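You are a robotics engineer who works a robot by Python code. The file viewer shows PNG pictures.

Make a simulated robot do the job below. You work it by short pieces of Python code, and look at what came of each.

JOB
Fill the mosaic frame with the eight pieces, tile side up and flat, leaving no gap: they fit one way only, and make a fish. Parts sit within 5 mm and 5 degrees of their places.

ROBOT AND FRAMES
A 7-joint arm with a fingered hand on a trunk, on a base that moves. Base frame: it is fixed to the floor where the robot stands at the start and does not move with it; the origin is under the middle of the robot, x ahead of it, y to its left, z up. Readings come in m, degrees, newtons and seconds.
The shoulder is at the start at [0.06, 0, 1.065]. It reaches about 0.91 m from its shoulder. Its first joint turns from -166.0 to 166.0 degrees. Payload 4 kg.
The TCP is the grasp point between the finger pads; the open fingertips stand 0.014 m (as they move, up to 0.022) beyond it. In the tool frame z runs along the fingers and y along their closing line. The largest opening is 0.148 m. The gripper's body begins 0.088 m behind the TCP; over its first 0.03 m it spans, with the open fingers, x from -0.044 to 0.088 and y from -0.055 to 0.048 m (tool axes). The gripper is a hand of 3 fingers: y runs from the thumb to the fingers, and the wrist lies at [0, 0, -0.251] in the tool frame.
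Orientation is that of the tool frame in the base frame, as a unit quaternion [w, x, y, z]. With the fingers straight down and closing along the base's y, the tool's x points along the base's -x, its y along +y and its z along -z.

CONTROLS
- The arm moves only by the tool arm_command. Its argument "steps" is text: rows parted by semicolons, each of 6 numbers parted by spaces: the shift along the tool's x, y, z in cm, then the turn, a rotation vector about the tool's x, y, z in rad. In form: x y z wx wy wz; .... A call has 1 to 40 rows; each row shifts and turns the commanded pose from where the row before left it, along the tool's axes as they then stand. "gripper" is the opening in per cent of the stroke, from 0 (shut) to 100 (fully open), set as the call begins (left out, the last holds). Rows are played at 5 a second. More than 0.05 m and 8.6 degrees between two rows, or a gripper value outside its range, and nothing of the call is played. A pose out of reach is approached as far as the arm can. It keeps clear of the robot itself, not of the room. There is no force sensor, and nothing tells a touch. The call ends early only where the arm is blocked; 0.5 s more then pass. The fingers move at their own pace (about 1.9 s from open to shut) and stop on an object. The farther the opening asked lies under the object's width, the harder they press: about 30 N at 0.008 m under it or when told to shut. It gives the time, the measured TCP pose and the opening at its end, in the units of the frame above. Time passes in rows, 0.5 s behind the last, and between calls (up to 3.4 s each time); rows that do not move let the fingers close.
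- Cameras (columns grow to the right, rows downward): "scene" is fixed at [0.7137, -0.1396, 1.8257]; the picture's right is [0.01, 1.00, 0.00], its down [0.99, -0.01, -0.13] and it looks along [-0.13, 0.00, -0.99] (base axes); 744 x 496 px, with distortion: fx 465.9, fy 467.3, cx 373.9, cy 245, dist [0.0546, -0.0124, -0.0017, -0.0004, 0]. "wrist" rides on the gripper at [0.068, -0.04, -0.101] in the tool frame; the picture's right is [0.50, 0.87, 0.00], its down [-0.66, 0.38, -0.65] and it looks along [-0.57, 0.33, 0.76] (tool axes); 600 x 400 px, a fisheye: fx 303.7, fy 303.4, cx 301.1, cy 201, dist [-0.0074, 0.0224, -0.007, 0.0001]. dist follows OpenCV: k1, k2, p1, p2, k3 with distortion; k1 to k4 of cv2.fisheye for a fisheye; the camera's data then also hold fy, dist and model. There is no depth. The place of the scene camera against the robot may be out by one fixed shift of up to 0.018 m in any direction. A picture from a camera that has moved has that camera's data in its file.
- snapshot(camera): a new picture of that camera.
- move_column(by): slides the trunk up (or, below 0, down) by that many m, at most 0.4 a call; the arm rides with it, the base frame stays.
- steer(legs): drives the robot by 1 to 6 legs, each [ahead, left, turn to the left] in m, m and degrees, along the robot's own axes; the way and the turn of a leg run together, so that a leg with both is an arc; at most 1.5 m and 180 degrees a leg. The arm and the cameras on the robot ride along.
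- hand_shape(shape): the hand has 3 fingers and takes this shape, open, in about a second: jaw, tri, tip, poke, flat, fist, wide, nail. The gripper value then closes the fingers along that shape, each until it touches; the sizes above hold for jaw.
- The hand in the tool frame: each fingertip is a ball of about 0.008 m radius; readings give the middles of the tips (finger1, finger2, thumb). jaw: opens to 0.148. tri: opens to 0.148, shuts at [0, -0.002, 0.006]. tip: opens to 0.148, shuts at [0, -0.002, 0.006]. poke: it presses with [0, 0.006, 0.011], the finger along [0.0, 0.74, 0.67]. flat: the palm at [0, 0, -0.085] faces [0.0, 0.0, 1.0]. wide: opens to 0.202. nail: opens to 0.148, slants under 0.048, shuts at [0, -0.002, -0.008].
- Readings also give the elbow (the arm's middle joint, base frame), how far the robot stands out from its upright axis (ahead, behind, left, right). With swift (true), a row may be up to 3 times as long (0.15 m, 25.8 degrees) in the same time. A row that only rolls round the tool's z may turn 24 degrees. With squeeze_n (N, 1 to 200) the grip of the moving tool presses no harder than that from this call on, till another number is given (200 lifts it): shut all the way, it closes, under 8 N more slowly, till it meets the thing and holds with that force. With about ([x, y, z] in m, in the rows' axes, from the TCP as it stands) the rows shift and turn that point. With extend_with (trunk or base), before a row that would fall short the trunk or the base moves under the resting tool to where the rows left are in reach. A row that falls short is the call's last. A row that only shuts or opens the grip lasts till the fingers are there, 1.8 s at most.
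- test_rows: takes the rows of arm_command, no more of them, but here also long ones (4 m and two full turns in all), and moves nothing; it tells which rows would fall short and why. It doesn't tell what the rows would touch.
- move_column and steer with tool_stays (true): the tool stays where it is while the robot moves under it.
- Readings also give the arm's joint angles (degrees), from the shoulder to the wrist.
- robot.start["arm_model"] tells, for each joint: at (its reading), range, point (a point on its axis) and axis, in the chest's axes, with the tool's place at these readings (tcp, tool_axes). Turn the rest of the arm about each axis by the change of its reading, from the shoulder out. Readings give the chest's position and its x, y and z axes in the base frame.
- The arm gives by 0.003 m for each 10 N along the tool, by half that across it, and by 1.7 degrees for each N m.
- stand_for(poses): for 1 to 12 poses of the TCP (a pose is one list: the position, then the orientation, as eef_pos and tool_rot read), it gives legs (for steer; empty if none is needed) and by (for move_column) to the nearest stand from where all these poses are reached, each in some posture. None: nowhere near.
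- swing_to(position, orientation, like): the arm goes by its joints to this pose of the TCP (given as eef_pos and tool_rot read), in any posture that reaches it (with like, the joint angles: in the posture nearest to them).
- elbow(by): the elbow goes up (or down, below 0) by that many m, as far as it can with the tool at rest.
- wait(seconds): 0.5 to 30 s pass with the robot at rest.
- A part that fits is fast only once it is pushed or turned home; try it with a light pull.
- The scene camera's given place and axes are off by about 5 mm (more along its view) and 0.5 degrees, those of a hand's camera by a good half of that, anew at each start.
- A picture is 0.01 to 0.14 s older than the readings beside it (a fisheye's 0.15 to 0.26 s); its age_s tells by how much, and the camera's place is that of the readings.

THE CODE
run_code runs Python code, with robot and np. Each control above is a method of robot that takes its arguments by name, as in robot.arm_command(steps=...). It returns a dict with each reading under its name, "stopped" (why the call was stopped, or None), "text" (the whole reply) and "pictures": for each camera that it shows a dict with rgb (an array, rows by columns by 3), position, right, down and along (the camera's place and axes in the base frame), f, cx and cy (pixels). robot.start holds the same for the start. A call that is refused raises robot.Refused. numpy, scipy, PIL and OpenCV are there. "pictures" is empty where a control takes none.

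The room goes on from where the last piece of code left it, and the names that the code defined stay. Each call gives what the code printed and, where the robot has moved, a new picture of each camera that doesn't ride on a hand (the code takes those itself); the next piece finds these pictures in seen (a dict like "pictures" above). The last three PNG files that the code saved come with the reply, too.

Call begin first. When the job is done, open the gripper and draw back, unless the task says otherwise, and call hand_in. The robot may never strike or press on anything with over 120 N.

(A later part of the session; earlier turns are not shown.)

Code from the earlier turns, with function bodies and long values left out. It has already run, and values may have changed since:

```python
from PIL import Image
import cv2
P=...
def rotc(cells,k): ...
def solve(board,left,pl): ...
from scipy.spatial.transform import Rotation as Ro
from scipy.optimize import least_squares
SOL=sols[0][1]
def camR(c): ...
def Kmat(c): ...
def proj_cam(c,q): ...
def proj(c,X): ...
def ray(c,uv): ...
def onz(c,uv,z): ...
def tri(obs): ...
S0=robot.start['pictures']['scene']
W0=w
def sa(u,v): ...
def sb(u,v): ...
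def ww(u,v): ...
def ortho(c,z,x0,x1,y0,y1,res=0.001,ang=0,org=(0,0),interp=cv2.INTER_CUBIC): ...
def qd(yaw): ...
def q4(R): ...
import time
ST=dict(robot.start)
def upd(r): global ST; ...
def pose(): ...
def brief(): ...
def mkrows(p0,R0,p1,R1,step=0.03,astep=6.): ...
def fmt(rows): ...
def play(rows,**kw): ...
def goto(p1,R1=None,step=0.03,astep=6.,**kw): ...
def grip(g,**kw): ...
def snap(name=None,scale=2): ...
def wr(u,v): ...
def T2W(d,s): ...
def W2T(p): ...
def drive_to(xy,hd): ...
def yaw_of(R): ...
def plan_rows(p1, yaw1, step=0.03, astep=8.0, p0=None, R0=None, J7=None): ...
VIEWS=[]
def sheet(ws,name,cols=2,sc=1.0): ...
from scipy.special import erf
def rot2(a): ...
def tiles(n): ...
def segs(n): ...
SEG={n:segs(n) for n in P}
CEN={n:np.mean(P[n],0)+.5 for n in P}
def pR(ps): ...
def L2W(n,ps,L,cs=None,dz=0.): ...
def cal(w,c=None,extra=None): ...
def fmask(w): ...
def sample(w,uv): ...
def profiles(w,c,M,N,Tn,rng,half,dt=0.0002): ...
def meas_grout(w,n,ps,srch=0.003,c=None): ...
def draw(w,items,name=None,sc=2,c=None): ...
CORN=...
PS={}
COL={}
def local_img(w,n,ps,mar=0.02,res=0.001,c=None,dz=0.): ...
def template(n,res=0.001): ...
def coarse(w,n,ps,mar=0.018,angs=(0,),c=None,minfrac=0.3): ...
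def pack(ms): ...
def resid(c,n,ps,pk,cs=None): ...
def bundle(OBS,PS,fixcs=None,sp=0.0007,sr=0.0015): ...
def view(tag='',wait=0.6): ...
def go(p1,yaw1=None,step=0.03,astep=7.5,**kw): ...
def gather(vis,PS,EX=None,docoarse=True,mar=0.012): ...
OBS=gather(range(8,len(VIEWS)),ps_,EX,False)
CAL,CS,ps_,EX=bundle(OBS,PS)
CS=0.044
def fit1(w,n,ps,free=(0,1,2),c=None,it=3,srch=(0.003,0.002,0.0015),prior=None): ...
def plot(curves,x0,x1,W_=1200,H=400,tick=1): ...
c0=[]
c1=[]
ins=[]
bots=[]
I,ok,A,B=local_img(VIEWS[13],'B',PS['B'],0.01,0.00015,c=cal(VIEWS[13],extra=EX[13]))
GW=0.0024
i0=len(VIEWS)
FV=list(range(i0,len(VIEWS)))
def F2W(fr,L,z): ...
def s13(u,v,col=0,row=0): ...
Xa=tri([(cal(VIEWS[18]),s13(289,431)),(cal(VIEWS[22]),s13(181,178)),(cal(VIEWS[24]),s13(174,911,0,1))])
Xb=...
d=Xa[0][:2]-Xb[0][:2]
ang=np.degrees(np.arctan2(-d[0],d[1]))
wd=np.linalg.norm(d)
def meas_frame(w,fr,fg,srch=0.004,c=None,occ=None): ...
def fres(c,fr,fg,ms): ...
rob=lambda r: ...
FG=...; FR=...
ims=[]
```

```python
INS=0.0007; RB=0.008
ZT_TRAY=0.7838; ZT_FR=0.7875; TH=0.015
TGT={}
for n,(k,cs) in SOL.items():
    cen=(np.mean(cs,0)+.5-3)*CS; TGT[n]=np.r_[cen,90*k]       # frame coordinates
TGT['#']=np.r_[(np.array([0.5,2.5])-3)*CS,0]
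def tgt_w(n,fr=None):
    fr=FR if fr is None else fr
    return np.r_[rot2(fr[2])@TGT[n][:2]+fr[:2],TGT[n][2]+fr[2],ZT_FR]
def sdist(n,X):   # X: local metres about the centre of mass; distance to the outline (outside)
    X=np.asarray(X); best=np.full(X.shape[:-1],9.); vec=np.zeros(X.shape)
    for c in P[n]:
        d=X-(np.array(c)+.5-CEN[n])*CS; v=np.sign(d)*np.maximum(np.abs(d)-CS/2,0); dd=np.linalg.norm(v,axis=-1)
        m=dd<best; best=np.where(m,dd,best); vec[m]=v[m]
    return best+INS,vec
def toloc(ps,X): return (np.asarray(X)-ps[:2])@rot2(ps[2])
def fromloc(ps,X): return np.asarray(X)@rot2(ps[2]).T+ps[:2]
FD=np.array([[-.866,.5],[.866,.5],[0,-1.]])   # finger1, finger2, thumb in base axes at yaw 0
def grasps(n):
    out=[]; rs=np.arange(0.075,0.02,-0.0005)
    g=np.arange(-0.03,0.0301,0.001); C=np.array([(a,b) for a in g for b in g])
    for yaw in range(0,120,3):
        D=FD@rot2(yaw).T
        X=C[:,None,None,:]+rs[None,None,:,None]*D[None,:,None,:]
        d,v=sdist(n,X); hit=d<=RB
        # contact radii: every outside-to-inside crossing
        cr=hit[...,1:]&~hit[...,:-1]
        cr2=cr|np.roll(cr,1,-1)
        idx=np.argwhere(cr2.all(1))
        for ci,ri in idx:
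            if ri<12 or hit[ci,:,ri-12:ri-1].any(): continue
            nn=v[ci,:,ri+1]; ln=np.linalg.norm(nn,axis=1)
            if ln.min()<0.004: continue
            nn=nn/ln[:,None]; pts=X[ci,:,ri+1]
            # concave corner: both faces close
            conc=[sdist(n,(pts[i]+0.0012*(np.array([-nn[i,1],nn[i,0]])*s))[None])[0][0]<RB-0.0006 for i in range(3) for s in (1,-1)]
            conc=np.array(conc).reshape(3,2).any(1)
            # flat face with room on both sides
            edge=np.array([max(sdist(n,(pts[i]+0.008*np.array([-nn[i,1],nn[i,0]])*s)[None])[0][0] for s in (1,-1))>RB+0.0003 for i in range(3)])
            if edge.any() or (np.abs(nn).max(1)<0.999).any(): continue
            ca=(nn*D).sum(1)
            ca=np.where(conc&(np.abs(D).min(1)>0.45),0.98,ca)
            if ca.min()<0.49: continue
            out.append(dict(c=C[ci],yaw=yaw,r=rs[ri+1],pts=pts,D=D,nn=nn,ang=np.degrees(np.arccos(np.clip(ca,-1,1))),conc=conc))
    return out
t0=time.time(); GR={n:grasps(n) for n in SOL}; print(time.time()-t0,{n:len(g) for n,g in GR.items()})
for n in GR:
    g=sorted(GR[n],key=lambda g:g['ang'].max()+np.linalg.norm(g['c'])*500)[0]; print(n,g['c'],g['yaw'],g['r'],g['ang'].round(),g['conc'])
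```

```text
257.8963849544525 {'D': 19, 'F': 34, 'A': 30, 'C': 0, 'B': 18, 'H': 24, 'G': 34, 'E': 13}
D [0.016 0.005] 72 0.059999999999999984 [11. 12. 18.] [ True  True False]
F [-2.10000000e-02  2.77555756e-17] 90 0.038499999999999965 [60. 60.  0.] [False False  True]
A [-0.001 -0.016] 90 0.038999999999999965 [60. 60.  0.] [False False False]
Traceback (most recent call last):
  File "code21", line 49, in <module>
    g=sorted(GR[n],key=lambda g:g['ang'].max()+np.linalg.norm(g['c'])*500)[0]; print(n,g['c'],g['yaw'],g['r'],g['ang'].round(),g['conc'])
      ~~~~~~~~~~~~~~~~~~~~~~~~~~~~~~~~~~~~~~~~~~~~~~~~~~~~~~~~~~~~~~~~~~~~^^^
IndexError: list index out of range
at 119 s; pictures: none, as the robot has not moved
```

```python
from scipy.spatial import cKDTree
from scipy.optimize import linprog
def outline(n,step=0.001):
    pts=[];nn=[];cc=[]; S=set(P[n]); o=RB-INS
    for c in P[n]:
        cen=(np.array(c)+.5-CEN[n])*CS
        for d in [(1,0),(0,1),(-1,0),(0,-1)]:
            if (c[0]+d[0],c[1]+d[1]) in S: continue
            t=(-d[1],d[0]); lim=[]
            for s in (-1,1):
                nb=(c[0]+s*t[0],c[1]+s*t[1]); dg=(nb[0]+d[0],nb[1]+d[1])
                if nb not in S: lim.append(CS/2-0.007)
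                elif dg in S:
                    lim.append(CS/2-o-0.005)
                    if s==1: pts.append(cen+np.array(d)*(CS/2+o)+np.array(t)*(CS/2-o)); nn.append((np.array(d)-np.array(t))/2**.5); cc.append(True)
                else: lim.append(CS/2)
            for u in np.arange(-lim[0],lim[1]-1e-6,step):
                pts.append(cen+np.array(d)*(CS/2+o)+np.array(t)*u); nn.append(np.array(d,float)); cc.append(False)
    return np.array(pts),np.array(nn),np.array(cc)
def minmu(pts,nn,conc):
    def feas(mu):
        cols=[];own=[]
        for i in range(3):
            ns=[rot2(45)@nn[i],rot2(-45)@nn[i]] if conc[i] else [nn[i]]
            for m in ns:
                t=np.array([-m[1],m[0]]); p=pts[i]-m*RB
                for s in (1,-1):
                    f=-m+s*mu*t; cols.append([f[0],f[1],(p[0]*f[1]-p[1]*f[0])*30]); own.append(i)
        A=np.array(cols).T; own=np.array(own); Bm=np.array([(own==i)*1. for i in range(3)])
        return linprog(np.zeros(len(own)),A_ub=np.vstack([-Bm,Bm]),b_ub=np.r_[-np.ones(3),2.6*np.ones(3)],A_eq=A,b_eq=np.zeros(3)).status==0
    for mu in (0.02,0.15,0.3,0.5):
        if feas(mu): return mu
    return 9
def grasps(n):
    pts,nn,cc=outline(n); tree=cKDTree(pts); out=[]; seen_=set()
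    I,J=np.meshgrid(np.arange(len(pts)),np.arange(len(pts)),indexing='ij'); I=I.ravel();J=J.ravel()
    Q=pts[I]+(pts[J]-pts[I])@rot2(60).T; d,K=tree.query(Q); side=np.linalg.norm(pts[J]-pts[I],axis=1)
    m=(d<0.0006)&(side>0.045)&(side<0.066*3**.5)
    for i,j,k in zip(I[m],J[m],K[m]):
        ii=[i,j,k]; X=pts[ii]; c=X.mean(0); r=np.linalg.norm(X-c,axis=1); D=(X-c)/r[:,None]
        ca=(D*nn[ii]).sum(1)
        if np.linalg.norm(c)>0.04 or (ca<np.where(cc[ii],0.84,0.47)).any(): continue
        yaw=(np.degrees(np.arctan2(D[0,1],D[0,0]))+90)%120
        key=(round(c[0]/0.004),round(c[1]/0.004),round(yaw/4)%30)
        if key in seen_: continue
        seen_.add(key)
        mu=minmu(X,nn[ii],cc[ii])
        if mu>0.5: continue
        # margin of the centre of mass inside the triangle
        mg=min(r.mean()/2+(-c)@D[q] for q in range(3))
        out.append(dict(c=c,yaw=yaw,r=r.mean(),pts=X,D=D,nn=nn[ii],ang=np.degrees(np.arccos(np.clip(ca,-1,1))),conc=cc[ii],mu=mu,mg=mg))
    return out
t0=time.time(); GR={n:grasps(n) for n in SOL}; print(time.time()-t0,{n:len(g) for n,g in GR.items()})
def fingerpts(g,ext=0.006): return np.stack([g['pts']+g['D']*e for e in (0,ext/2,ext)],1)   # 3 x 3 x 2
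for n in GR:
    for g in GR[n]:
        X=fromloc(TGT[n],fingerpts(g))
        g['nb']=[{m for m in TGT if m!=n and sdist(m,toloc(TGT[m],X[i]))[0].min()<0.0115} for i in range(3)]
        g['wall']=np.abs(X).max((1,2))>0.1327-0.0105
        g['knob']=np.linalg.norm(X-TGT['#'][:2],axis=-1).min()
        g['q']=g['mu']*2+max(0,0.008-g['mg'])*60+g['ang'][~g['conc']].max(initial=0)/120+max(0,g['r']-0.05)*20
def best_g(n,placed):
    best=None
    for g in GR[n]:
        if g['knob']<0.032: continue
        k=sum(bool(s&placed) for s in g['nb'])
        cost=g['q']+(3+0.5*k if k else 0)+0.3*g['wall'].any()
        if best is None or cost<best[0]: best=(cost,k,g)
    return best
import itertools,functools
@functools.lru_cache(None)
def bg(n,placed): return best_g(n,set(placed)|{'#'})
res=[]
for o in itertools.permutations(SOL):
    res.append((sum(bg(n,frozenset(o[:i]))[0] for i,n in enumerate(o)),''.join(o)))
res.sort()
def showo(o):
    for i,n in enumerate(o):
        c,k,g=bg(n,frozenset(o[:i])); print('  ',n,'cost %.2f'%c,'over nb',k,'wall',g['wall'].sum(),'mu',g['mu'],'mg %.3f'%g['mg'],'r %.3f'%g['r'],g['ang'].round(),g['conc']*1)
print(res[:10]); showo(res[0][1])
rA=[r for r in res if r[1][0]=='A']; print(rA[:10]); showo(rA[0][1])
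```

```text
1.8428161144256592 {'D': 8, 'F': 21, 'A': 37, 'C': 0, 'B': 4, 'H': 16, 'G': 11, 'E': 2}
Traceback (most recent call last):
  File "code22", line 76, in <module>
    res.append((sum(bg(n,frozenset(o[:i]))[0] for i,n in enumerate(o)),''.join(o)))
                ~~~^^^^^^^^^^^^^^^^^^^^^^^^^^^^^^^^^^^^^^^^^^^^^^^^^^^
  File "code22", line 76, in <genexpr>
    res.append((sum(bg(n,frozenset(o[:i]))[0] for i,n in enumerate(o)),''.join(o)))
                    ~~~~~~~~~~~~~~~~~~~~~~^^^
TypeError: 'NoneType' object is not subscriptable
at 119 s; pictures: none, as the robot has not moved
```

```python
def fermat(X):
    c=X.mean(0)
    for _ in range(40):
        r=np.linalg.norm(X-c,axis=1); c=(X/r[:,None]).sum(0)/(1/r).sum()
    return c
def grasps(n):
    pts,nn,cc=outline(n,0.002); tree=cKDTree(pts); out=[]; seen_=set()
    I,J=np.meshgrid(np.arange(len(pts)),np.arange(len(pts)),indexing='ij'); I=I.ravel();J=J.ravel()
    side=np.linalg.norm(pts[J]-pts[I],axis=1); m=(side>0.045)&(side<0.066*3**.5); I=I[m];J=J[m]
    Q=pts[I]+(pts[J]-pts[I])@rot2(60).T; d,K=tree.query(Q)
    o=np.argsort(d); o=o[d[o]<0.005]
    for i,j,k,dd in zip(I[o],J[o],K[o],d[o]):
        ii=[i,j,k]; key0=tuple(sorted(ii))
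        if key0 in seen_: continue
        seen_.add(key0)
        X=pts[ii]
        if np.linalg.norm(X.mean(0))>0.042: continue
        c=fermat(X); r=np.linalg.norm(X-c,axis=1); D=(X-c)/r[:,None]
        ca=(D*nn[ii]).sum(1)
        if (ca<np.where(cc[ii],0.84,0.47)).any(): continue
        yaw=(np.degrees(np.arctan2(D[0,1],D[0,0]))+90)%120
        key=(round(c[0]/0.003),round(c[1]/0.003),round(yaw/3)%40,'k')
        if key in seen_: continue
        seen_.add(key)
        mu=minmu(X,nn[ii],cc[ii])
        if mu>0.5: continue
        mg=min(r.mean()/2+(-c)@D[q] for q in range(3))
        out.append(dict(c=c,yaw=yaw,r=r.mean(),rr=r,pts=X,D=D,nn=nn[ii],ang=np.degrees(np.arccos(np.clip(ca,-1,1))),conc=cc[ii],mu=mu,mg=mg))
    return out
t0=time.time(); GR={n:grasps(n) for n in SOL}; print(time.time()-t0,{n:len(g) for n,g in GR.items()})
for n in GR:
    for g in GR[n]:
        X=fromloc(TGT[n],fingerpts(g))
        g['nb']=[{m for m in TGT if m!=n and sdist(m,toloc(TGT[m],X[i]))[0].min()<0.0115} for i in range(3)]
        g['wall']=np.abs(X).max((1,2))>0.1327-0.0105
        g['knob']=np.linalg.norm(X-TGT['#'][:2],axis=-1).min()
        g['q']=g['mu']*2+max(0,0.008-g['mg'])*60+g['ang'][~g['conc']].max(initial=0)/120+max(0,g['r']-0.05)*20+np.ptp(g['rr'])*100
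bg.cache_clear()
res=[]
for o in itertools.permutations(SOL):
    res.append((round(sum(bg(n,frozenset(o[:i]))[0] for i,n in enumerate(o)),2),''.join(o)))
res.sort()
def showo(o):
    for i,n in enumerate(o):
        c,k,g=bg(n,frozenset(o[:i])); print('  ',n,'cost %.2f'%c,'over nb',k,'wall',g['wall'].sum(),'mu',g['mu'],'mg %.3f'%g['mg'],'r',(g['rr']*1000).round(1),g['ang'].round(),g['conc']*1)
print([(float(a),b) for a,b in res[:10]]); showo(res[0][1])
rA=[r for r in res if r[1][0]=='A']; print([(float(a),b) for a,b in rA[:10]]); showo(rA[0][1])
def drawplan(items,name):
    im=np.full((900,900,3),255,np.uint8); px=lambda X:(np.asarray(X)[...,::-1]*2700+450)
    for n in SOL:
        for t,cl in COL[n].items():
            q=fromloc(TGT[n],((np.array(t)+[[0,0],[1,0],[1,1],[0,1]])/2-CEN[n])*CS); cv2.fillPoly(im,[px(q).astype(np.int32)],tuple(float(x) for x in cl))
    for n in TGT:
        for m,d in SEG[n][1]:
            tv=np.array([-d[1],d[0]]); q=fromloc(TGT[n],(m+np.array([[-.25],[.25]])*tv-CEN[n])*CS); cv2.polylines(im,[px(q).astype(np.int32)],False,(0,0,0),3)
        cv2.putText(im,n,tuple(px(TGT[n][:2]).astype(int)),0,1,(255,0,0),3)
    for n,g in items:
        c=px(fromloc(TGT[n],g['c'])).astype(int)
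        for p in px(fromloc(TGT[n],g['pts'])).astype(int):
            cv2.circle(im,tuple(p),22,(200,0,200),2); cv2.line(im,tuple(p),tuple(c),(200,0,200),1)
    Image.fromarray(im).save(name)
o=res[0][1]; drawplan([(n,bg(n,frozenset(o[:i]))[2]) for i,n in enumerate(o)],'o.png')
```

```text
9.76805853843689 {'D': 52, 'F': 61, 'A': 112, 'C': 22, 'B': 46, 'H': 80, 'G': 73, 'E': 17}
[(17.26, 'DEFBGACH'), (17.26, 'DEFBGAHC'), (17.26, 'DEFBGHAC'), (17.26, 'DEFBHGAC'), (17.26, 'DEFGABCH'), (17.26, 'DEFGABHC'), (17.26, 'DEFGBACH'), (17.26, 'DEFGBAHC'), (17.26, 'DEFGBHAC'), (17.26, 'DEGAFBCH')]
   D cost 1.52 over nb 0 wall 1 mu 0.3 mg 0.014 r [59.9 59.2 60.5] [36. 24.  6.] [0 0 0]
   E cost 0.50 over nb 0 wall 1 mu 0.02 mg 0.010 r [35.1 34.8 35.1] [ 1. 16. 14.] [1 0 0]
   F cost 1.03 over nb 0 wall 2 mu 0.02 mg 0.006 r [39.3 38.4 39. ] [ 0. 60. 60.] [0 0 0]
   B cost 1.41 over nb 0 wall 1 mu 0.3 mg 0.014 r [59.6 59.3 59.4] [25. 35.  5.] [0 0 0]
   G cost 0.95 over nb 0 wall 2 mu 0.02 mg 0.008 r [39.3 38.2 39.1] [ 0. 60. 60.] [0 0 0]
   A cost 0.89 over nb 0 wall 2 mu 0.02 mg 0.009 r [39.4 39.  39.1] [60.  0. 60.] [0 0 0]
   C cost 6.06 over nb 3 wall 0 mu 0.3 mg 0.021 r [61.1 57.6 56. ] [26. 34.  4.] [0 0 0]
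   H cost 4.90 over nb 2 wall 1 mu 0.02 mg 0.017 r [39.3 39.1 38.7] [60.  0. 15.] [0 0 1]
[(23.5, 'ACDEFBGH'), (23.5, 'ACDEFBHG'), (23.5, 'ACDEFGBH'), (23.5, 'ACDEFGHB'), (23.5, 'ACDEFHBG'), (23.5, 'ACDEFHGB'), (23.5, 'ACDEGFBH'), (23.5, 'ACDEGFHB'), (23.5, 'ACDEGHFB'), (23.5, 'ACDEHFBG')]
   A cost 0.89 over nb 0 wall 2 mu 0.02 mg 0.009 r [39.4 39.  39.1] [60.  0. 60.] [0 0 0]
   C cost 1.56 over nb 0 wall 0 mu 0.3 mg 0.021 r [61.1 57.6 56. ] [26. 34.  4.] [0 0 0]
   D cost 5.52 over nb 2 wall 1 mu 0.3 mg 0.014 r [59.9 59.2 60.5] [36. 24.  6.] [0 0 0]
   E cost 0.50 over nb 0 wall 1 mu 0.02 mg 0.010 r [35.1 34.8 35.1] [ 1. 16. 14.] [1 0 0]
   F cost 1.03 over nb 0 wall 2 mu 0.02 mg 0.006 r [39.3 38.4 39. ] [ 0. 60. 60.] [0 0 0]
   B cost 4.65 over nb 2 wall 0 mu 0.02 mg 0.011 r [39.9 38.9 38.9] [60. 15.  0.] [0 1 0]
   G cost 4.45 over nb 1 wall 2 mu 0.02 mg 0.008 r [39.3 38.2 39.1] [ 0. 60. 60.] [0 0 0]
   H cost 4.90 over nb 2 wall 1 mu 0.02 mg 0.017 r [39.3 39.1 38.7] [60.  0. 15.] [0 0 1]
at 119 s; pictures: o.png
```

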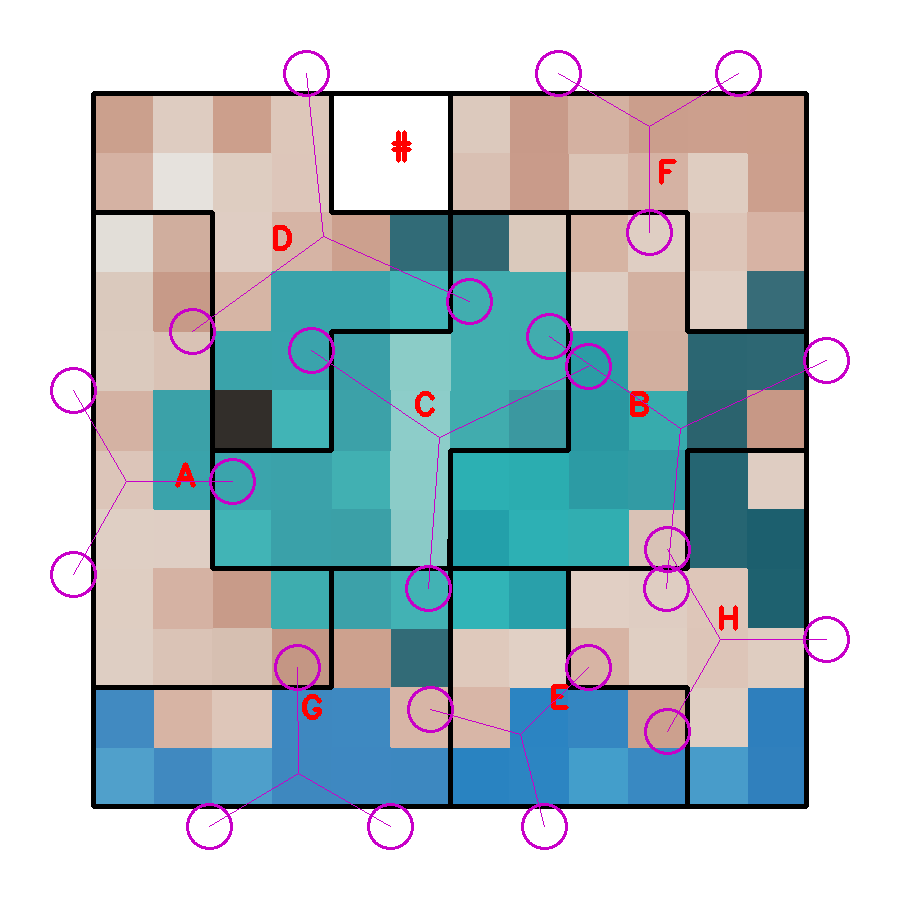

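```python
WHERE={n:'tray' for n in SOL}
# tray rim from wrist views
tc=[tri([(cal(VIEWS[a],extra=EX.get(a)),u) for a,u in obs]) for obs in []]
def clearance(n,g,ps,others,ext=0.008):
    X=fromloc(ps,fingerpts(g,ext))
    return min([sdist(m,toloc(others[m],X))[0].min() for m in others if m!=n]+[1])
def topview(name,items=(),vs=(16,8),z=0.7838,box=(0.48,1.02,-0.24,0.28),res=0.0005,cam=None,outl=None):
    im=ortho(cam or SC,z,*box,res); px=lambda X:((np.asarray(X)[...,:2]-[box[0],box[2]])/res)[...,::-1]
    for n,ps in (outl or PS).items():
        for m,d in SEG[n][1]:
            tv=np.array([-d[1],d[0]]); q=L2W(n,ps,m+np.array([[-.25],[.25]])*tv); cv2.polylines(im,[px(q).round().astype(np.int32)],False,(255,255,0),1,cv2.LINE_AA)
    for ps,g,col in items:
        c=px(fromloc(ps,g['c'])).astype(int)
        for p in px(fromloc(ps,g['pts'])).astype(int):
            cv2.circle(im,tuple(p),int(RB/res),col,2); cv2.line(im,tuple(p),tuple(c),col,1)
    Image.fromarray(im).save(name)
# calibrate the scene camera on the pieces
pts=[];uvs=[]
for n in 'ABCDEGH':
    for L,uv in CORN[n]:
        pts.append(L2W(n,PS[n],np.array(L,float))[0]); uvs.append(sa(*uv))
for L,uv in [((-1,-1),(362,72)),((-1,1),(973,314)),((1,1),(714,967)),((1,-1),(76,710))]:
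    pts.append(F2W(FR,np.array(L)*0.146,0.7805)[0]); uvs.append(sb(*uv))
pts=np.array(pts);uvs=np.array(uvs)
def scal(c,x):
    o=dict(c); R2=camR(c)@Ro.from_rotvec(x[3:]).as_matrix(); o['position']=c['position']+x[:3]; o['right'],o['down'],o['along']=R2.T; o.pop('f32',None); return o
s=least_squares(lambda x:np.r_[(proj(scal(S0,x/1000),pts)-uvs).ravel()/0.4,x[:3]/15,x[3:]/9],np.zeros(6)); SX=s.x/1000; print(s.x.round(1),np.sqrt(np.mean(s.fun**2)))
SC=scal(S0,SX)
s_,p,fr=coarse(SC,'F',PS['F'],angs=(-1,0,1)); PS['F']=p; print(s_,p)
for n in 'DABC':
    L=[(g['q'],clearance(n,g,PS[n],PS),i) for i,g in enumerate(GR[n])]
    L=[l for l in sorted(L) if l[1]>0.012][:7]
    for q,cl,i in L:
        g=GR[n][i]; print(n,i,'q %.2f cl %.3f'%(q,cl),'mu',g['mu'],'mg %.3f'%g['mg'],'r',(g['rr']*1000).round(1),g['ang'].round(),g['conc']*1,g['nb'],g['wall']*1,'knob %.3f'%g['knob'])
cols=[(255,0,0),(0,255,0),(255,0,255)]
it=[]
for n in 'DABC':
    L=[l for l in sorted([(g['q'],clearance(n,g,PS[n],PS),i) for i,g in enumerate(GR[n])]) if l[1]>0.012]
    if L: it.append((PS[n],GR[n][L[0][2]],cols[0]))
topview('o.png',it)
```

```text
[  4.4   3.2 -10.4  -2.   10.3  -0.1] 1.1584994801113722
0.8107703401933378 [  0.89676849  -0.12451815 -17.54791      0.7838    ]
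D 4 q 0.64 cl 0.048 mu 0.02 mg 0.010 r [39.5 39.1 38.6] [60.  0. 15.] [0 0 1] [{'#'}, {'A'}, {'C'}] [0 0 0] knob 0.012
D 11 q 0.67 cl 0.048 mu 0.02 mg 0.012 r [39.1 39.7 38.3] [ 1. 16. 59.] [0 1 0] [{'A'}, {'C'}, {'#'}] [0 0 0] knob 0.012
D 13 q 0.73 cl 0.047 mu 0.02 mg 0.007 r [40.  40.  38.6] [60. 60.  0.] [0 0 0] [{'C'}, {'#'}, {'A'}] [0 0 0] knob 0.013
D 27 q 0.90 cl 0.048 mu 0.02 mg 0.013 r [37.2 39.2 40.9] [58.  2. 17.] [0 0 1] [{'#'}, {'A'}, {'C'}] [0 0 0] knob 0.012
D 3 q 0.91 cl 0.044 mu 0.02 mg 0.003 r [39.8 39.1 38.9] [60. 15.  0.] [0 1 0] [{'C'}, {'#'}, {'A'}] [0 0 0] knob 0.015
D 31 q 0.95 cl 0.048 mu 0.02 mg 0.015 r [40.6 37.9 42. ] [59.  1. 16.] [0 0 1] [{'#'}, {'A'}, {'C'}] [0 0 0] knob 0.012
D 30 q 0.97 cl 0.048 mu 0.02 mg 0.008 r [36.3 37.2 40.2] [15. 60.  0.] [1 0 0] [{'C'}, {'#'}, {'A'}] [0 0 0] knob 0.013
B 4 q 0.65 cl 0.044 mu 0.02 mg 0.011 r [39.9 38.9 38.9] [60. 15.  0.] [0 1 0] [{'H'}, {'F'}, {'C'}] [0 0 0] knob 0.106
B 6 q 0.67 cl 0.044 mu 0.02 mg 0.012 r [40.1 38.9 38.8] [16.  1. 59.] [1 0 0] [{'F'}, {'C'}, {'H'}] [0 0 0] knob 0.108
B 9 q 0.73 cl 0.040 mu 0.02 mg 0.008 r [39.8 38.6 40.2] [60.  0. 60.] [0 0 0] [{'F'}, {'C'}, {'H'}] [0 0 0] knob 0.103
B 2 q 0.88 cl 0.036 mu 0.02 mg 0.003 r [39.3 39.1 38.7] [60.  0. 15.] [0 0 1] [{'F'}, {'C'}, {'H'}] [0 0 0] knob 0.099
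B 22 q 0.88 cl 0.044 mu 0.02 mg 0.014 r [41.8 38.3 39.3] [16.  1. 59.] [1 0 0] [{'F'}, {'C'}, {'H'}] [0 0 0] knob 0.110
B 20 q 0.88 cl 0.044 mu 0.02 mg 0.008 r [37.6 36.6 40. ] [60. 15.  0.] [0 1 0] [{'H'}, {'F'}, {'C'}] [0 0 0] knob 0.104
B 23 q 0.89 cl 0.044 mu 0.02 mg 0.013 r [39.  37.6 41.2] [ 2. 58. 17.] [0 0 1] [{'C'}, {'H'}, {'F'}] [0 0 0] knob 0.110
C 0 q 1.98 cl 0.046 mu 0.02 mg -0.018 r [35.3 36.1 33.8] [ 4. 11. 19.] [1 0 0] [{'D'}, {'B'}, {'B'}] [0 0 0] knob 0.056
C 3 q 2.06 cl 0.046 mu 0.02 mg -0.018 r [34.5 34.2 37.1] [20.  5. 10.] [0 1 0] [{'B'}, {'D'}, {'B'}] [0 0 0] knob 0.056
C 10 q 2.21 cl 0.020 mu 0.3 mg -0.003 r [60.9 57.7 56. ] [26. 34.  4.] [0 0 0] [{'A'}, {'E', 'B', 'G'}, {'D'}] [0 0 0] knob 0.055
C 12 q 2.23 cl 0.046 mu 0.02 mg -0.018 r [33.8 32.6 37.5] [13. 17.  2.] [0 0 1] [{'B'}, {'B'}, {'D'}] [0 0 0] knob 0.056
C 15 q 2.24 cl 0.019 mu 0.3 mg -0.003 r [60.1 58.7 54.9] [25. 35.  5.] [0 0 0] [{'A'}, {'E', 'B', 'G'}, {'D'}] [0 0 0] knob 0.054
C 5 q 2.48 cl 0.046 mu 0.15 mg -0.019 r [34.2 34.2 37.9] [22.  7.  8.] [0 1 0] [{'B'}, {'D'}, {'B'}] [0 0 0] knob 0.056
C 7 q 2.62 cl 0.046 mu 0.15 mg -0.020 r [36.6 32.3 36.4] [ 8. 22.  7.] [0 0 1] [{'B'}, {'B'}, {'D'}] [0 0 0] knob 0.056
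at 119 s; pictures: o.png
```

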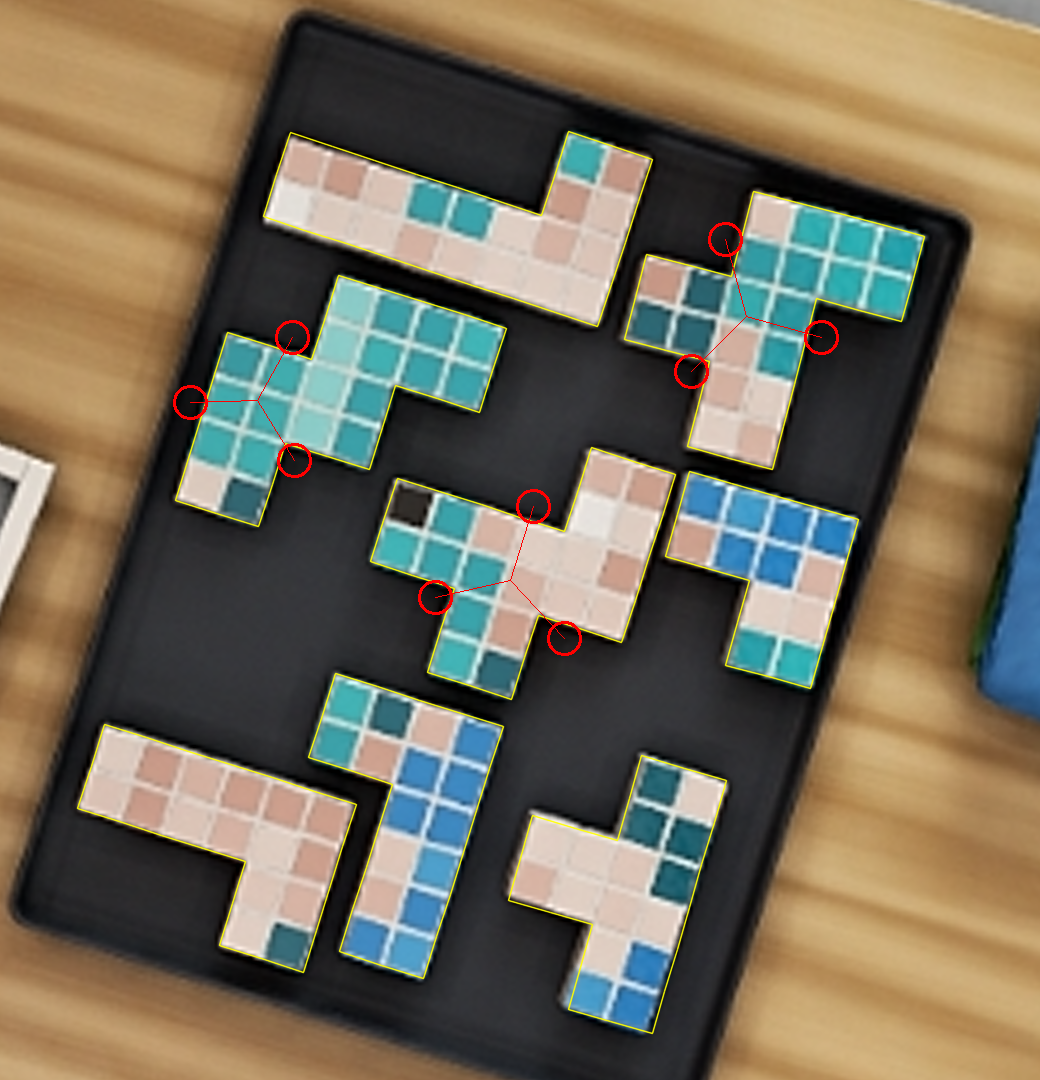

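```python
ZTAB=0.766
E=np.vstack([onz(cal(VIEWS[13]),np.array([599-((u+.5)/2-.5),399-((v+.5)/2-.5)]),ZTAB) for u,v in [(1063,560),(1050,720)]]+[onz(SC,(221,115),ZTAB),onz(SC,(668,233),ZTAB)])
print(E.round(3)); c4=onz(SC,[(221,115),(668,233),(111,441)],ZTAB)[:,:2]
d=c4[1]-c4[0]; TA=np.degrees(np.arctan2(-d[0],d[1])); nT=rot2(TA)@[1,0]; tT=rot2(TA)@[0,1]; dE=c4[0]@nT; print(TA,dE,W2T(c4),W2T(E))
for uv in [(560,0),(700,170),(800,330),(900,520),(735,190)]: print(uv,W2T(onz(cal(W0),ww(*uv),0.0)).round(3))
Image.fromarray(W0['rgb'][0:330,150:500]).resize((1400,1320),Image.LANCZOS).save('o.png')
print('base',W2T(ST['robot x, y, heading'][:2]),ST['stands out'])
for n in PS: print(n,W2T(PS[n]).round(3),W2T(tgt_w(n)).round(3))
n='D'
for q,cl,i in sorted([(g['q'],clearance(n,g,PS[n],PS),i) for i,g in enumerate(GR[n]) if g['knob']>0.03])[:12]:
    g=GR[n][i]; print(n,i,'q %.2f cl %.3f'%(q,cl),'mu',g['mu'],'mg %.3f'%g['mg'],'r',(g['rr']*1000).round(1),g['ang'].round(),g['conc']*1,g['nb'],g['wall']*1,'knob %.3f'%g['knob'])
```

```text
[[ 0.438  0.081  0.766]
 [ 0.46   0.153  0.766]
 [ 0.281 -0.477  0.766]
 [ 0.563  0.537  0.766]]
-15.532222024244515 0.3981276070880328 [[ 0.         -0.38475739]
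 [ 0.          0.66824301]
 [ 0.74398501 -0.3879138 ]] [[ 0.00236795  0.19543486]
 [ 0.0043147   0.2704928 ]
 [ 0.         -0.38475739]
 [ 0.          0.66824301]]
(560, 0) [[-0.047 -0.174]]
(700, 170) [[-0.005  0.25 ]]
(800, 330) [[0.063 0.711]]
(900, 520) [[0.2   1.626]]
(735, 190) [[-0.031  0.33 ]]
base [-0.28348553  0.00352772] [0.682, 0.341, 0.309, 0.297]
A [0.171 0.155] [ 0.477 -0.276]
B [0.177 0.309] [ 0.469 -0.106]
C [0.273 0.108] [ 0.461 -0.185]
D [0.33  0.226] [ 0.394 -0.231]
E [0.3   0.343] [ 0.574 -0.147]
F [0.499 0.12 ] [ 0.385 -0.086]
G [0.465 0.202] [ 0.568 -0.239]
H [0.473 0.318] [ 0.552 -0.082]
D 10 q 1.20 cl 0.001 mu 0.3 mg 0.015 r [59.  59.8 58.5] [34. 26.  4.] [0 0 0] [{'A'}, {'C'}, {'#'}] [0 0 1] knob 0.041
D 7 q 1.20 cl 0.001 mu 0.3 mg 0.014 r [59.5 60.1 58.9] [ 5. 35. 25.] [0 0 0] [{'#'}, {'A'}, {'C'}] [1 0 0] knob 0.041
D 8 q 1.22 cl 0.001 mu 0.3 mg 0.014 r [59.9 59.2 60.5] [36. 24.  6.] [0 0 0] [{'A'}, {'C'}, set()] [0 0 1] knob 0.043
D 12 q 1.23 cl 0.001 mu 0.3 mg 0.014 r [59.7 60.5 59. ] [26.  4. 34.] [0 0 0] [{'C'}, {'#'}, {'A'}] [0 1 0] knob 0.041
D 17 q 1.33 cl 0.001 mu 0.3 mg 0.013 r [60.  58.9 61.3] [35. 25.  5.] [0 0 0] [{'A'}, {'C'}, {'#'}] [0 0 1] knob 0.041
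D 22 q 1.39 cl 0.001 mu 0.3 mg 0.015 r [58.9 59.9 56.5] [34. 26.  4.] [0 0 0] [{'A'}, {'C'}, {'#'}] [0 0 1] knob 0.041
D 24 q 1.40 cl 0.001 mu 0.3 mg 0.015 r [59.9 59.3 56.6] [36. 24.  6.] [0 0 0] [{'A'}, {'C'}, set()] [0 0 1] knob 0.043
D 37 q 1.53 cl 0.001 mu 0.3 mg 0.014 r [58.1 56.4 61. ] [25.  5. 35.] [0 0 0] [{'C'}, {'#'}, {'A'}] [0 1 0] knob 0.041
D 0 q 1.53 cl 0.001 mu 0.5 mg 0.015 r [59.9 59.6 59.6] [37. 23.  7.] [0 0 0] [{'A'}, {'C'}, set()] [0 0 1] knob 0.044
D 38 q 1.55 cl 0.001 mu 0.3 mg 0.013 r [60.1 58.8 63.3] [35. 25.  5.] [0 0 0] [{'A'}, {'C'}, {'#'}] [0 0 1] knob 0.041
D 1 q 1.56 cl 0.001 mu 0.5 mg 0.016 r [60.2 60.  59.9] [21.  9. 39.] [0 0 0] [{'C'}, set(), {'A'}] [0 1 0] knob 0.047
D 5 q 1.62 cl 0.001 mu 0.5 mg 0.015 r [60.8 59.9 59.8] [ 8. 38. 22.] [0 0 0] [set(), {'A'}, {'C'}] [1 0 0] knob 0.046
at 119 s; pictures: o.png
```

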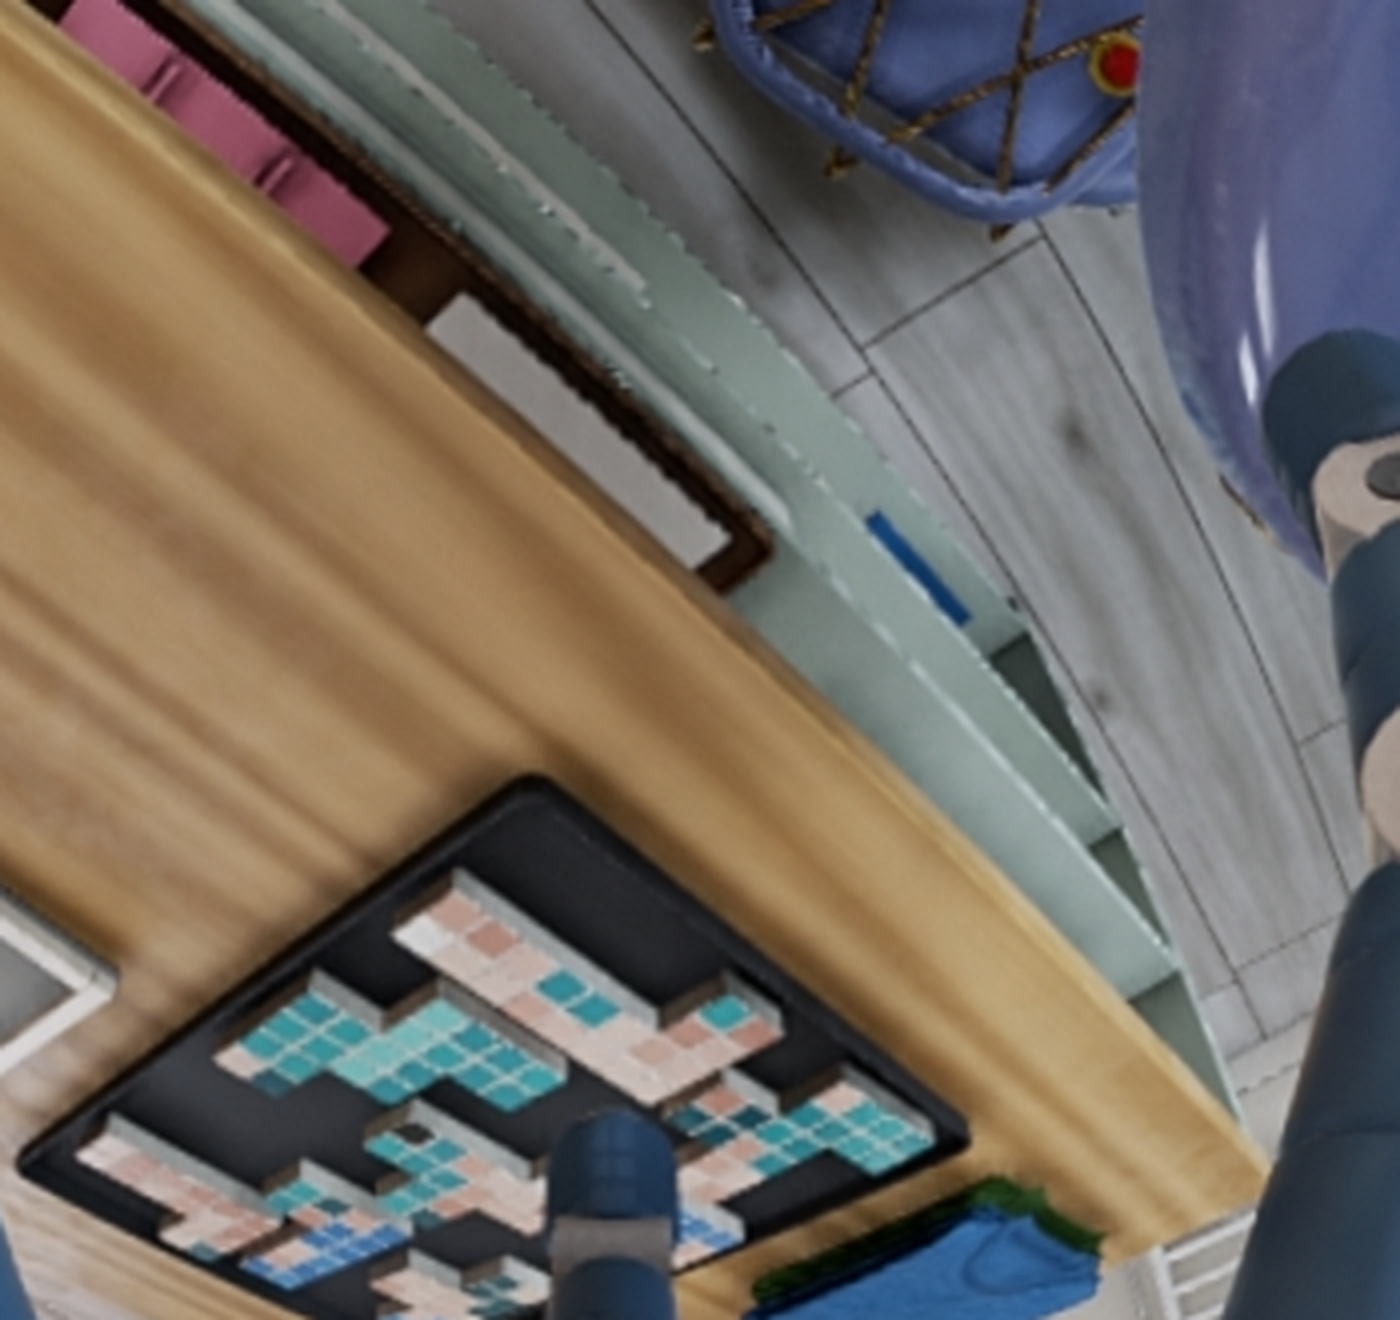

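```python
tt=np.array([w['R'].inv().apply(w['position']-w['tcp']) for w in VIEWS[8:]]); print(tt.mean(0),tt.std(0))
RR=Ro.from_matrix([w['R'].as_matrix().T@camR(w) for w in VIEWS[8:]]); RTC=RR.mean(); print(RTC.as_matrix().round(4),np.degrees((RTC.inv()*RR).as_rotvec().std(0)))
TTC=tt.mean(0)
def tool_of(w):
    R=Ro.from_matrix(camR(w))*RTC.inv(); return w['position']-R.apply(TTC),R
def gpct(r): return float(np.clip((2*r-0.016)/0.148*100,0,100))
def rel(dp,dyaw=0.,w=None,step=0.01,dR=None,**kw):
    R0=pose()[1] if w is None else tool_of(w)[1]
    R1=(Ro.from_euler('z',dyaw,degrees=True) if dR is None else dR)*R0
    return play(mkrows(np.zeros(3),R0,np.array(dp,float),R1,step,5.),**kw)
def locate(w,n,ps,free=(0,1,2),mar=0.008,angs=(0,),minfrac=0.3):
    s,p,fr=coarse(w,n,ps,mar=mar,angs=angs,minfrac=minfrac)
    if p is None: return None
    p,k,sd=fit1(w,n,p,free)
    print(' locate',n,'ncc %.2f vis %.2f n %d'%(s,fr,k),None if p is None else (((p-ps)*np.array([1000,1000,1,1000,1,1])[:len(p)]).round(2),sd.round(2)))
    return p
drive_to(T2W(-0.27,0.10),TA)
g=GR['D'][4]; cD=fromloc(PS['D'],g['c']); print([ (g['yaw']+PS['D'][2]+k*120+180)%360-180 for k in range(3)])
for dy in (60,): print(sdist('D',g['c']+0.039*FD@rot2(g['yaw']+dy).T)[0])
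yw=(g['yaw']+PS['D'][2])%120-120; print(yw)
go([*cD,0.95],yw,gripper=gpct(0.047)); go([*cD,0.83],yw); w=view(); brief(); print(ST['fingertips'])
p=locate(w,'D',PS['D']); p=locate(w,'D',p,(0,1,2,3)); draw(w,[('D',p,(255,255,0))],'o.png')
```

```text
[ 0.06835508 -0.0396574  -0.1021301 ] [0.00090103 0.00096253 0.00084534]
[[ 4.999e-01 -6.549e-01 -5.668e-01]
 [ 8.661e-01  3.785e-01  3.266e-01]
 [ 7.000e-04 -6.541e-01  7.564e-01]] [0.0839218  0.07076288 0.08707975]
base [0.1495, 0.0611, -15.5] table coords [-0.27   0.099]
[np.float64(12.685351618762724), np.float64(132.68535161876275), np.float64(-107.31464838123725)]
[0.0007 0.0007 0.0007]
-107.31464838123728
t 125.8 p [0.7717 0.015  0.8288] yaw -107.57 z-axis [ 0.002  0.001 -1.   ] open 0.0779 J [-21.4, 60.9, -14.8, 75.3, 18.3, 46.0, 3.3] base [0.1493, 0.0608, -15.5] chest [0.1503, 0.0593, 1.1455]
[[0.041, 0.0229, 0.0065], [-0.0415, 0.0233, 0.0058], [0.0001, -0.0468, 0.006]]
 locate D ncc 0.90 vis 0.94 n 15 (array([0.21, 0.31, 0.09, 0.  ]), array([0.08, 0.07, 0.12]))
 locate D ncc 0.91 vis 0.94 n 15 (array([-0.08,  0.27,  0.04,  0.39]), array([0.09, 0.25, 0.11, 0.36]))
at 126 s; pictures: scene, o.png
```

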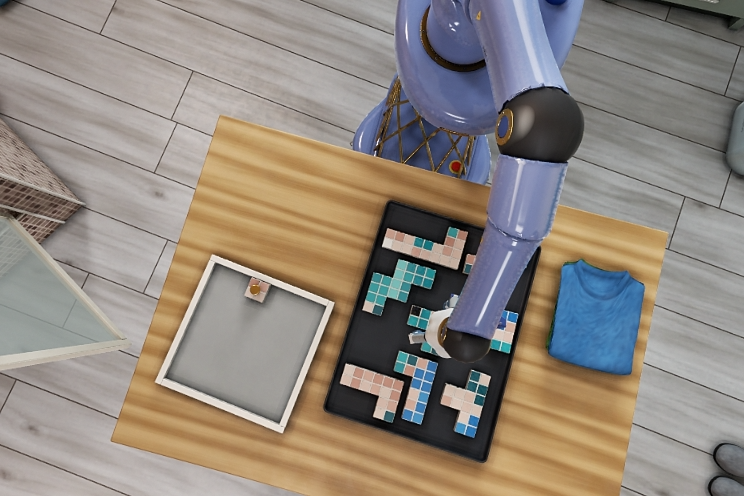

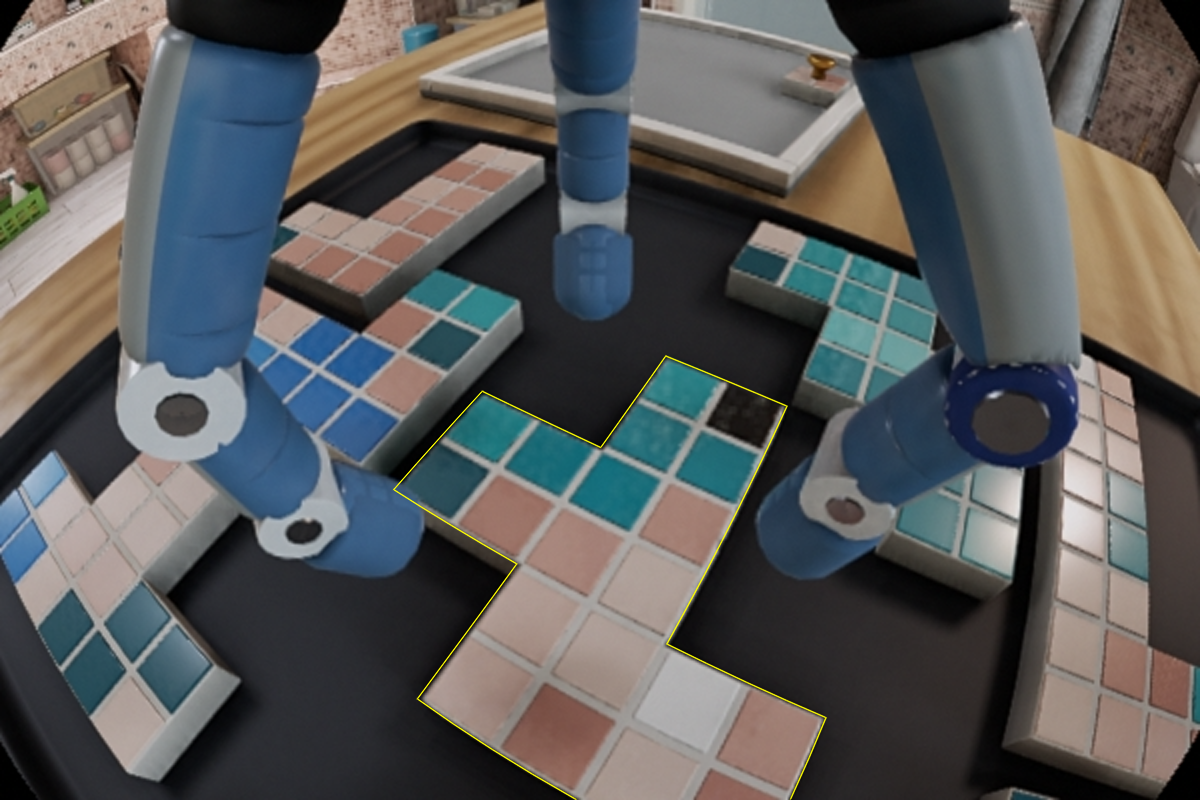

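```python
def meas_grout(w,n,ps,srch=0.003,c=None,occ=None):
    c=c or cal(w); inn=SEG[n][0]
    L=np.array([m for m,_ in inn]); Nl=np.array([d for _,d in inn]); R=pR(ps)
    M=L2W(n,ps,L); N=np.c_[Nl,np.zeros(len(L))]@R.T; Tn=np.c_[-Nl[:,1],Nl[:,0],np.zeros(len(L))]@R.T
    t,pr,ok,nu,sc=profiles(w,c,M,N,Tn,srch+0.0042,0.006)
    if occ is not None: ok&=~occ(M)
    res=[]; offs=np.arange(-srch,srch+1e-9,0.00005)
    for i in np.where(ok&(sc>0.55 if w['model']=='fisheye' else sc>0.2))[0]:
        sg=np.hypot(0.6/sc[i]*1e-3,0.0002)*2**.5
        tt=t[None,:]-offs[:,None]
        a=.5*(1-erf((tt+GW/2)/sg)); b=.5*(1+erf((tt-GW/2)/sg)); A=np.stack([a,1-a-b,b],-1)
        wt=np.exp(-(tt/0.0038)**4); Aw=(A*wt[...,None]).transpose(0,2,1)
        co=np.linalg.solve(Aw@A,Aw@pr[i]); r=pr[i][None]-A@co; e=((r**2).sum(-1)*wt).sum(1)/wt.sum(1)
        n0=np.linalg.norm(co[:,1]-co[:,0],axis=1); n2=np.linalg.norm(co[:,1]-co[:,2],axis=1)
        ridge=np.minimum(n0,n2); big=np.maximum(n0,n2)
        gr=co[:,1]; white=(np.ptp(gr,axis=1)<0.22*gr.mean(1)+8)
        good=(((co[:,1]-co[:,0])*(co[:,1]-co[:,2])).sum(1)>0)&white
        score=np.where(good,(ridge*big)/(e+4),0); j=score.argmax()
        if 0<j<len(offs)-1 and score[j]>12 and ridge[j]>10 and good[j-1] and good[j+1]:
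            res.append((L[i],proj(c,M[i]+N[i]*offs[j])[0],nu[i],min(1,ridge[j]/50)*min(1,score[j]/40),sc[i]))
    return res
def fitcam(w,items,frame=False,occ=None,srch=(0.003,0.0018),sp=0.002,sr=0.002,verbose=True,e0=None):
    e=np.zeros(6) if e0 is None else e0
    for sr_ in srch:
        c=cal(w,extra=e); D=[]
        for n,ps in items.items():
            ms=meas_grout(w,n,ps,sr_,c,occ)
            if ms: D.append((n,ps,pack(ms)))
        fm=meas_frame(w,FR,FG,sr_,c,occ) if frame else []
        def f(x):
            c=cal(w,extra=x/1000); r=[resid(c,n,ps,k) for n,ps,k in D]+([fres(c,FR,FG,fm)] if fm else [])
            return np.r_[rob(np.concatenate(r)),x[:3]/1000/sp,x[3:]/1000/sr]
        s=least_squares(f,e*1000); e=s.x/1000
    if verbose: print(' fitcam',{n:len(k[0]) for n,_,k in D},len(fm),'e',s.x.round(2),'rms %.2f'%np.sqrt(np.mean(s.fun**2)))
    return e
def true_tool(w,e):
    c=cal(w,extra=e); c0=cal(w); p,R=tool_of(w)
    dR=Ro.from_matrix(camR(c)@camR(c0).T)
    return c['position']+dR.apply(p-c0['position']), dR*R
go([*cD,0.83],yw+60,gripper=gpct(0.037)); go([*cD,0.803],yw+60)
for k in range(9):
    w=view(); e=fitcam(w,{n:PS[n] for n in 'CDGEA'},verbose=(k==0)); p,R=true_tool(w,e)
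    print(k,'vis',p.round(4),round(yaw_of(R),2),'read',ST['eef_pos'],np.array(ST['fingertips'])[:,2],ST['opening'])
    if k==0: z0=p[2]
    if (z0-0.001*k)-p[2]<-0.0012: break
    if k<8: rel([0,0,-0.001])
draw(w,[('D',PS['D'],(255,255,0))],'o.png',c=cal(w,extra=e))
rel([0,0,0.02]); brief()
```

```text
fitcam {'C': 16, 'D': 3, 'G': 6, 'E': 13} 0 e [-0.15  0.72  0.49 -1.3  -1.22 -0.69] rms 0.68
0 vis [0.7681 0.0136 0.802 ] -46.98 read [0.7671, 0.0155, 0.8029] [0.0062 0.0054 0.0056] 0.0567
1 vis [0.7693 0.0136 0.8017] -46.97 read [0.769, 0.0147, 0.8021] [0.0062 0.0054 0.0056] 0.0567
2 vis [0.7695 0.0138 0.8004] -46.99 read [0.7691, 0.0144, 0.8005] [0.0062 0.0054 0.0056] 0.0567
3 vis [0.7696 0.0127 0.7991] -46.97 read [0.7707, 0.0142, 0.7991] [0.0062 0.0054 0.0056] 0.0567
4 vis [0.769  0.0128 0.7985] -46.97 read [0.7696, 0.0126, 0.7987] [0.0062 0.0054 0.0056] 0.0567
5 vis [0.7692 0.0129 0.7973] -46.98 read [0.7707, 0.0132, 0.7974] [0.0062 0.0054 0.0056] 0.0567
6 vis [0.7694 0.0131 0.7962] -46.99 read [0.7696, 0.0146, 0.7963] [0.0062 0.0054 0.0056] 0.0567
7 vis [0.7695 0.0132 0.796 ] -46.99 read [0.7697, 0.0147, 0.796] [0.0062 0.0054 0.0056] 0.0567
8 vis [0.7696 0.0133 0.7954] -46.98 read [0.7693, 0.0138, 0.7966] [0.0062 0.0054 0.0056] 0.0571
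t 138.8 p [0.7697 0.0144 0.815 ] yaw -47.03 z-axis [-0.002  0.001 -1.   ] open 0.0581 J [-13.0, 61.4, -0.7, 75.0, 0.8, 43.6, -46.6] base [0.1493, 0.0608, -15.5] chest [0.1503, 0.0593, 1.1455]
at 139 s; pictures: scene, o.png
```

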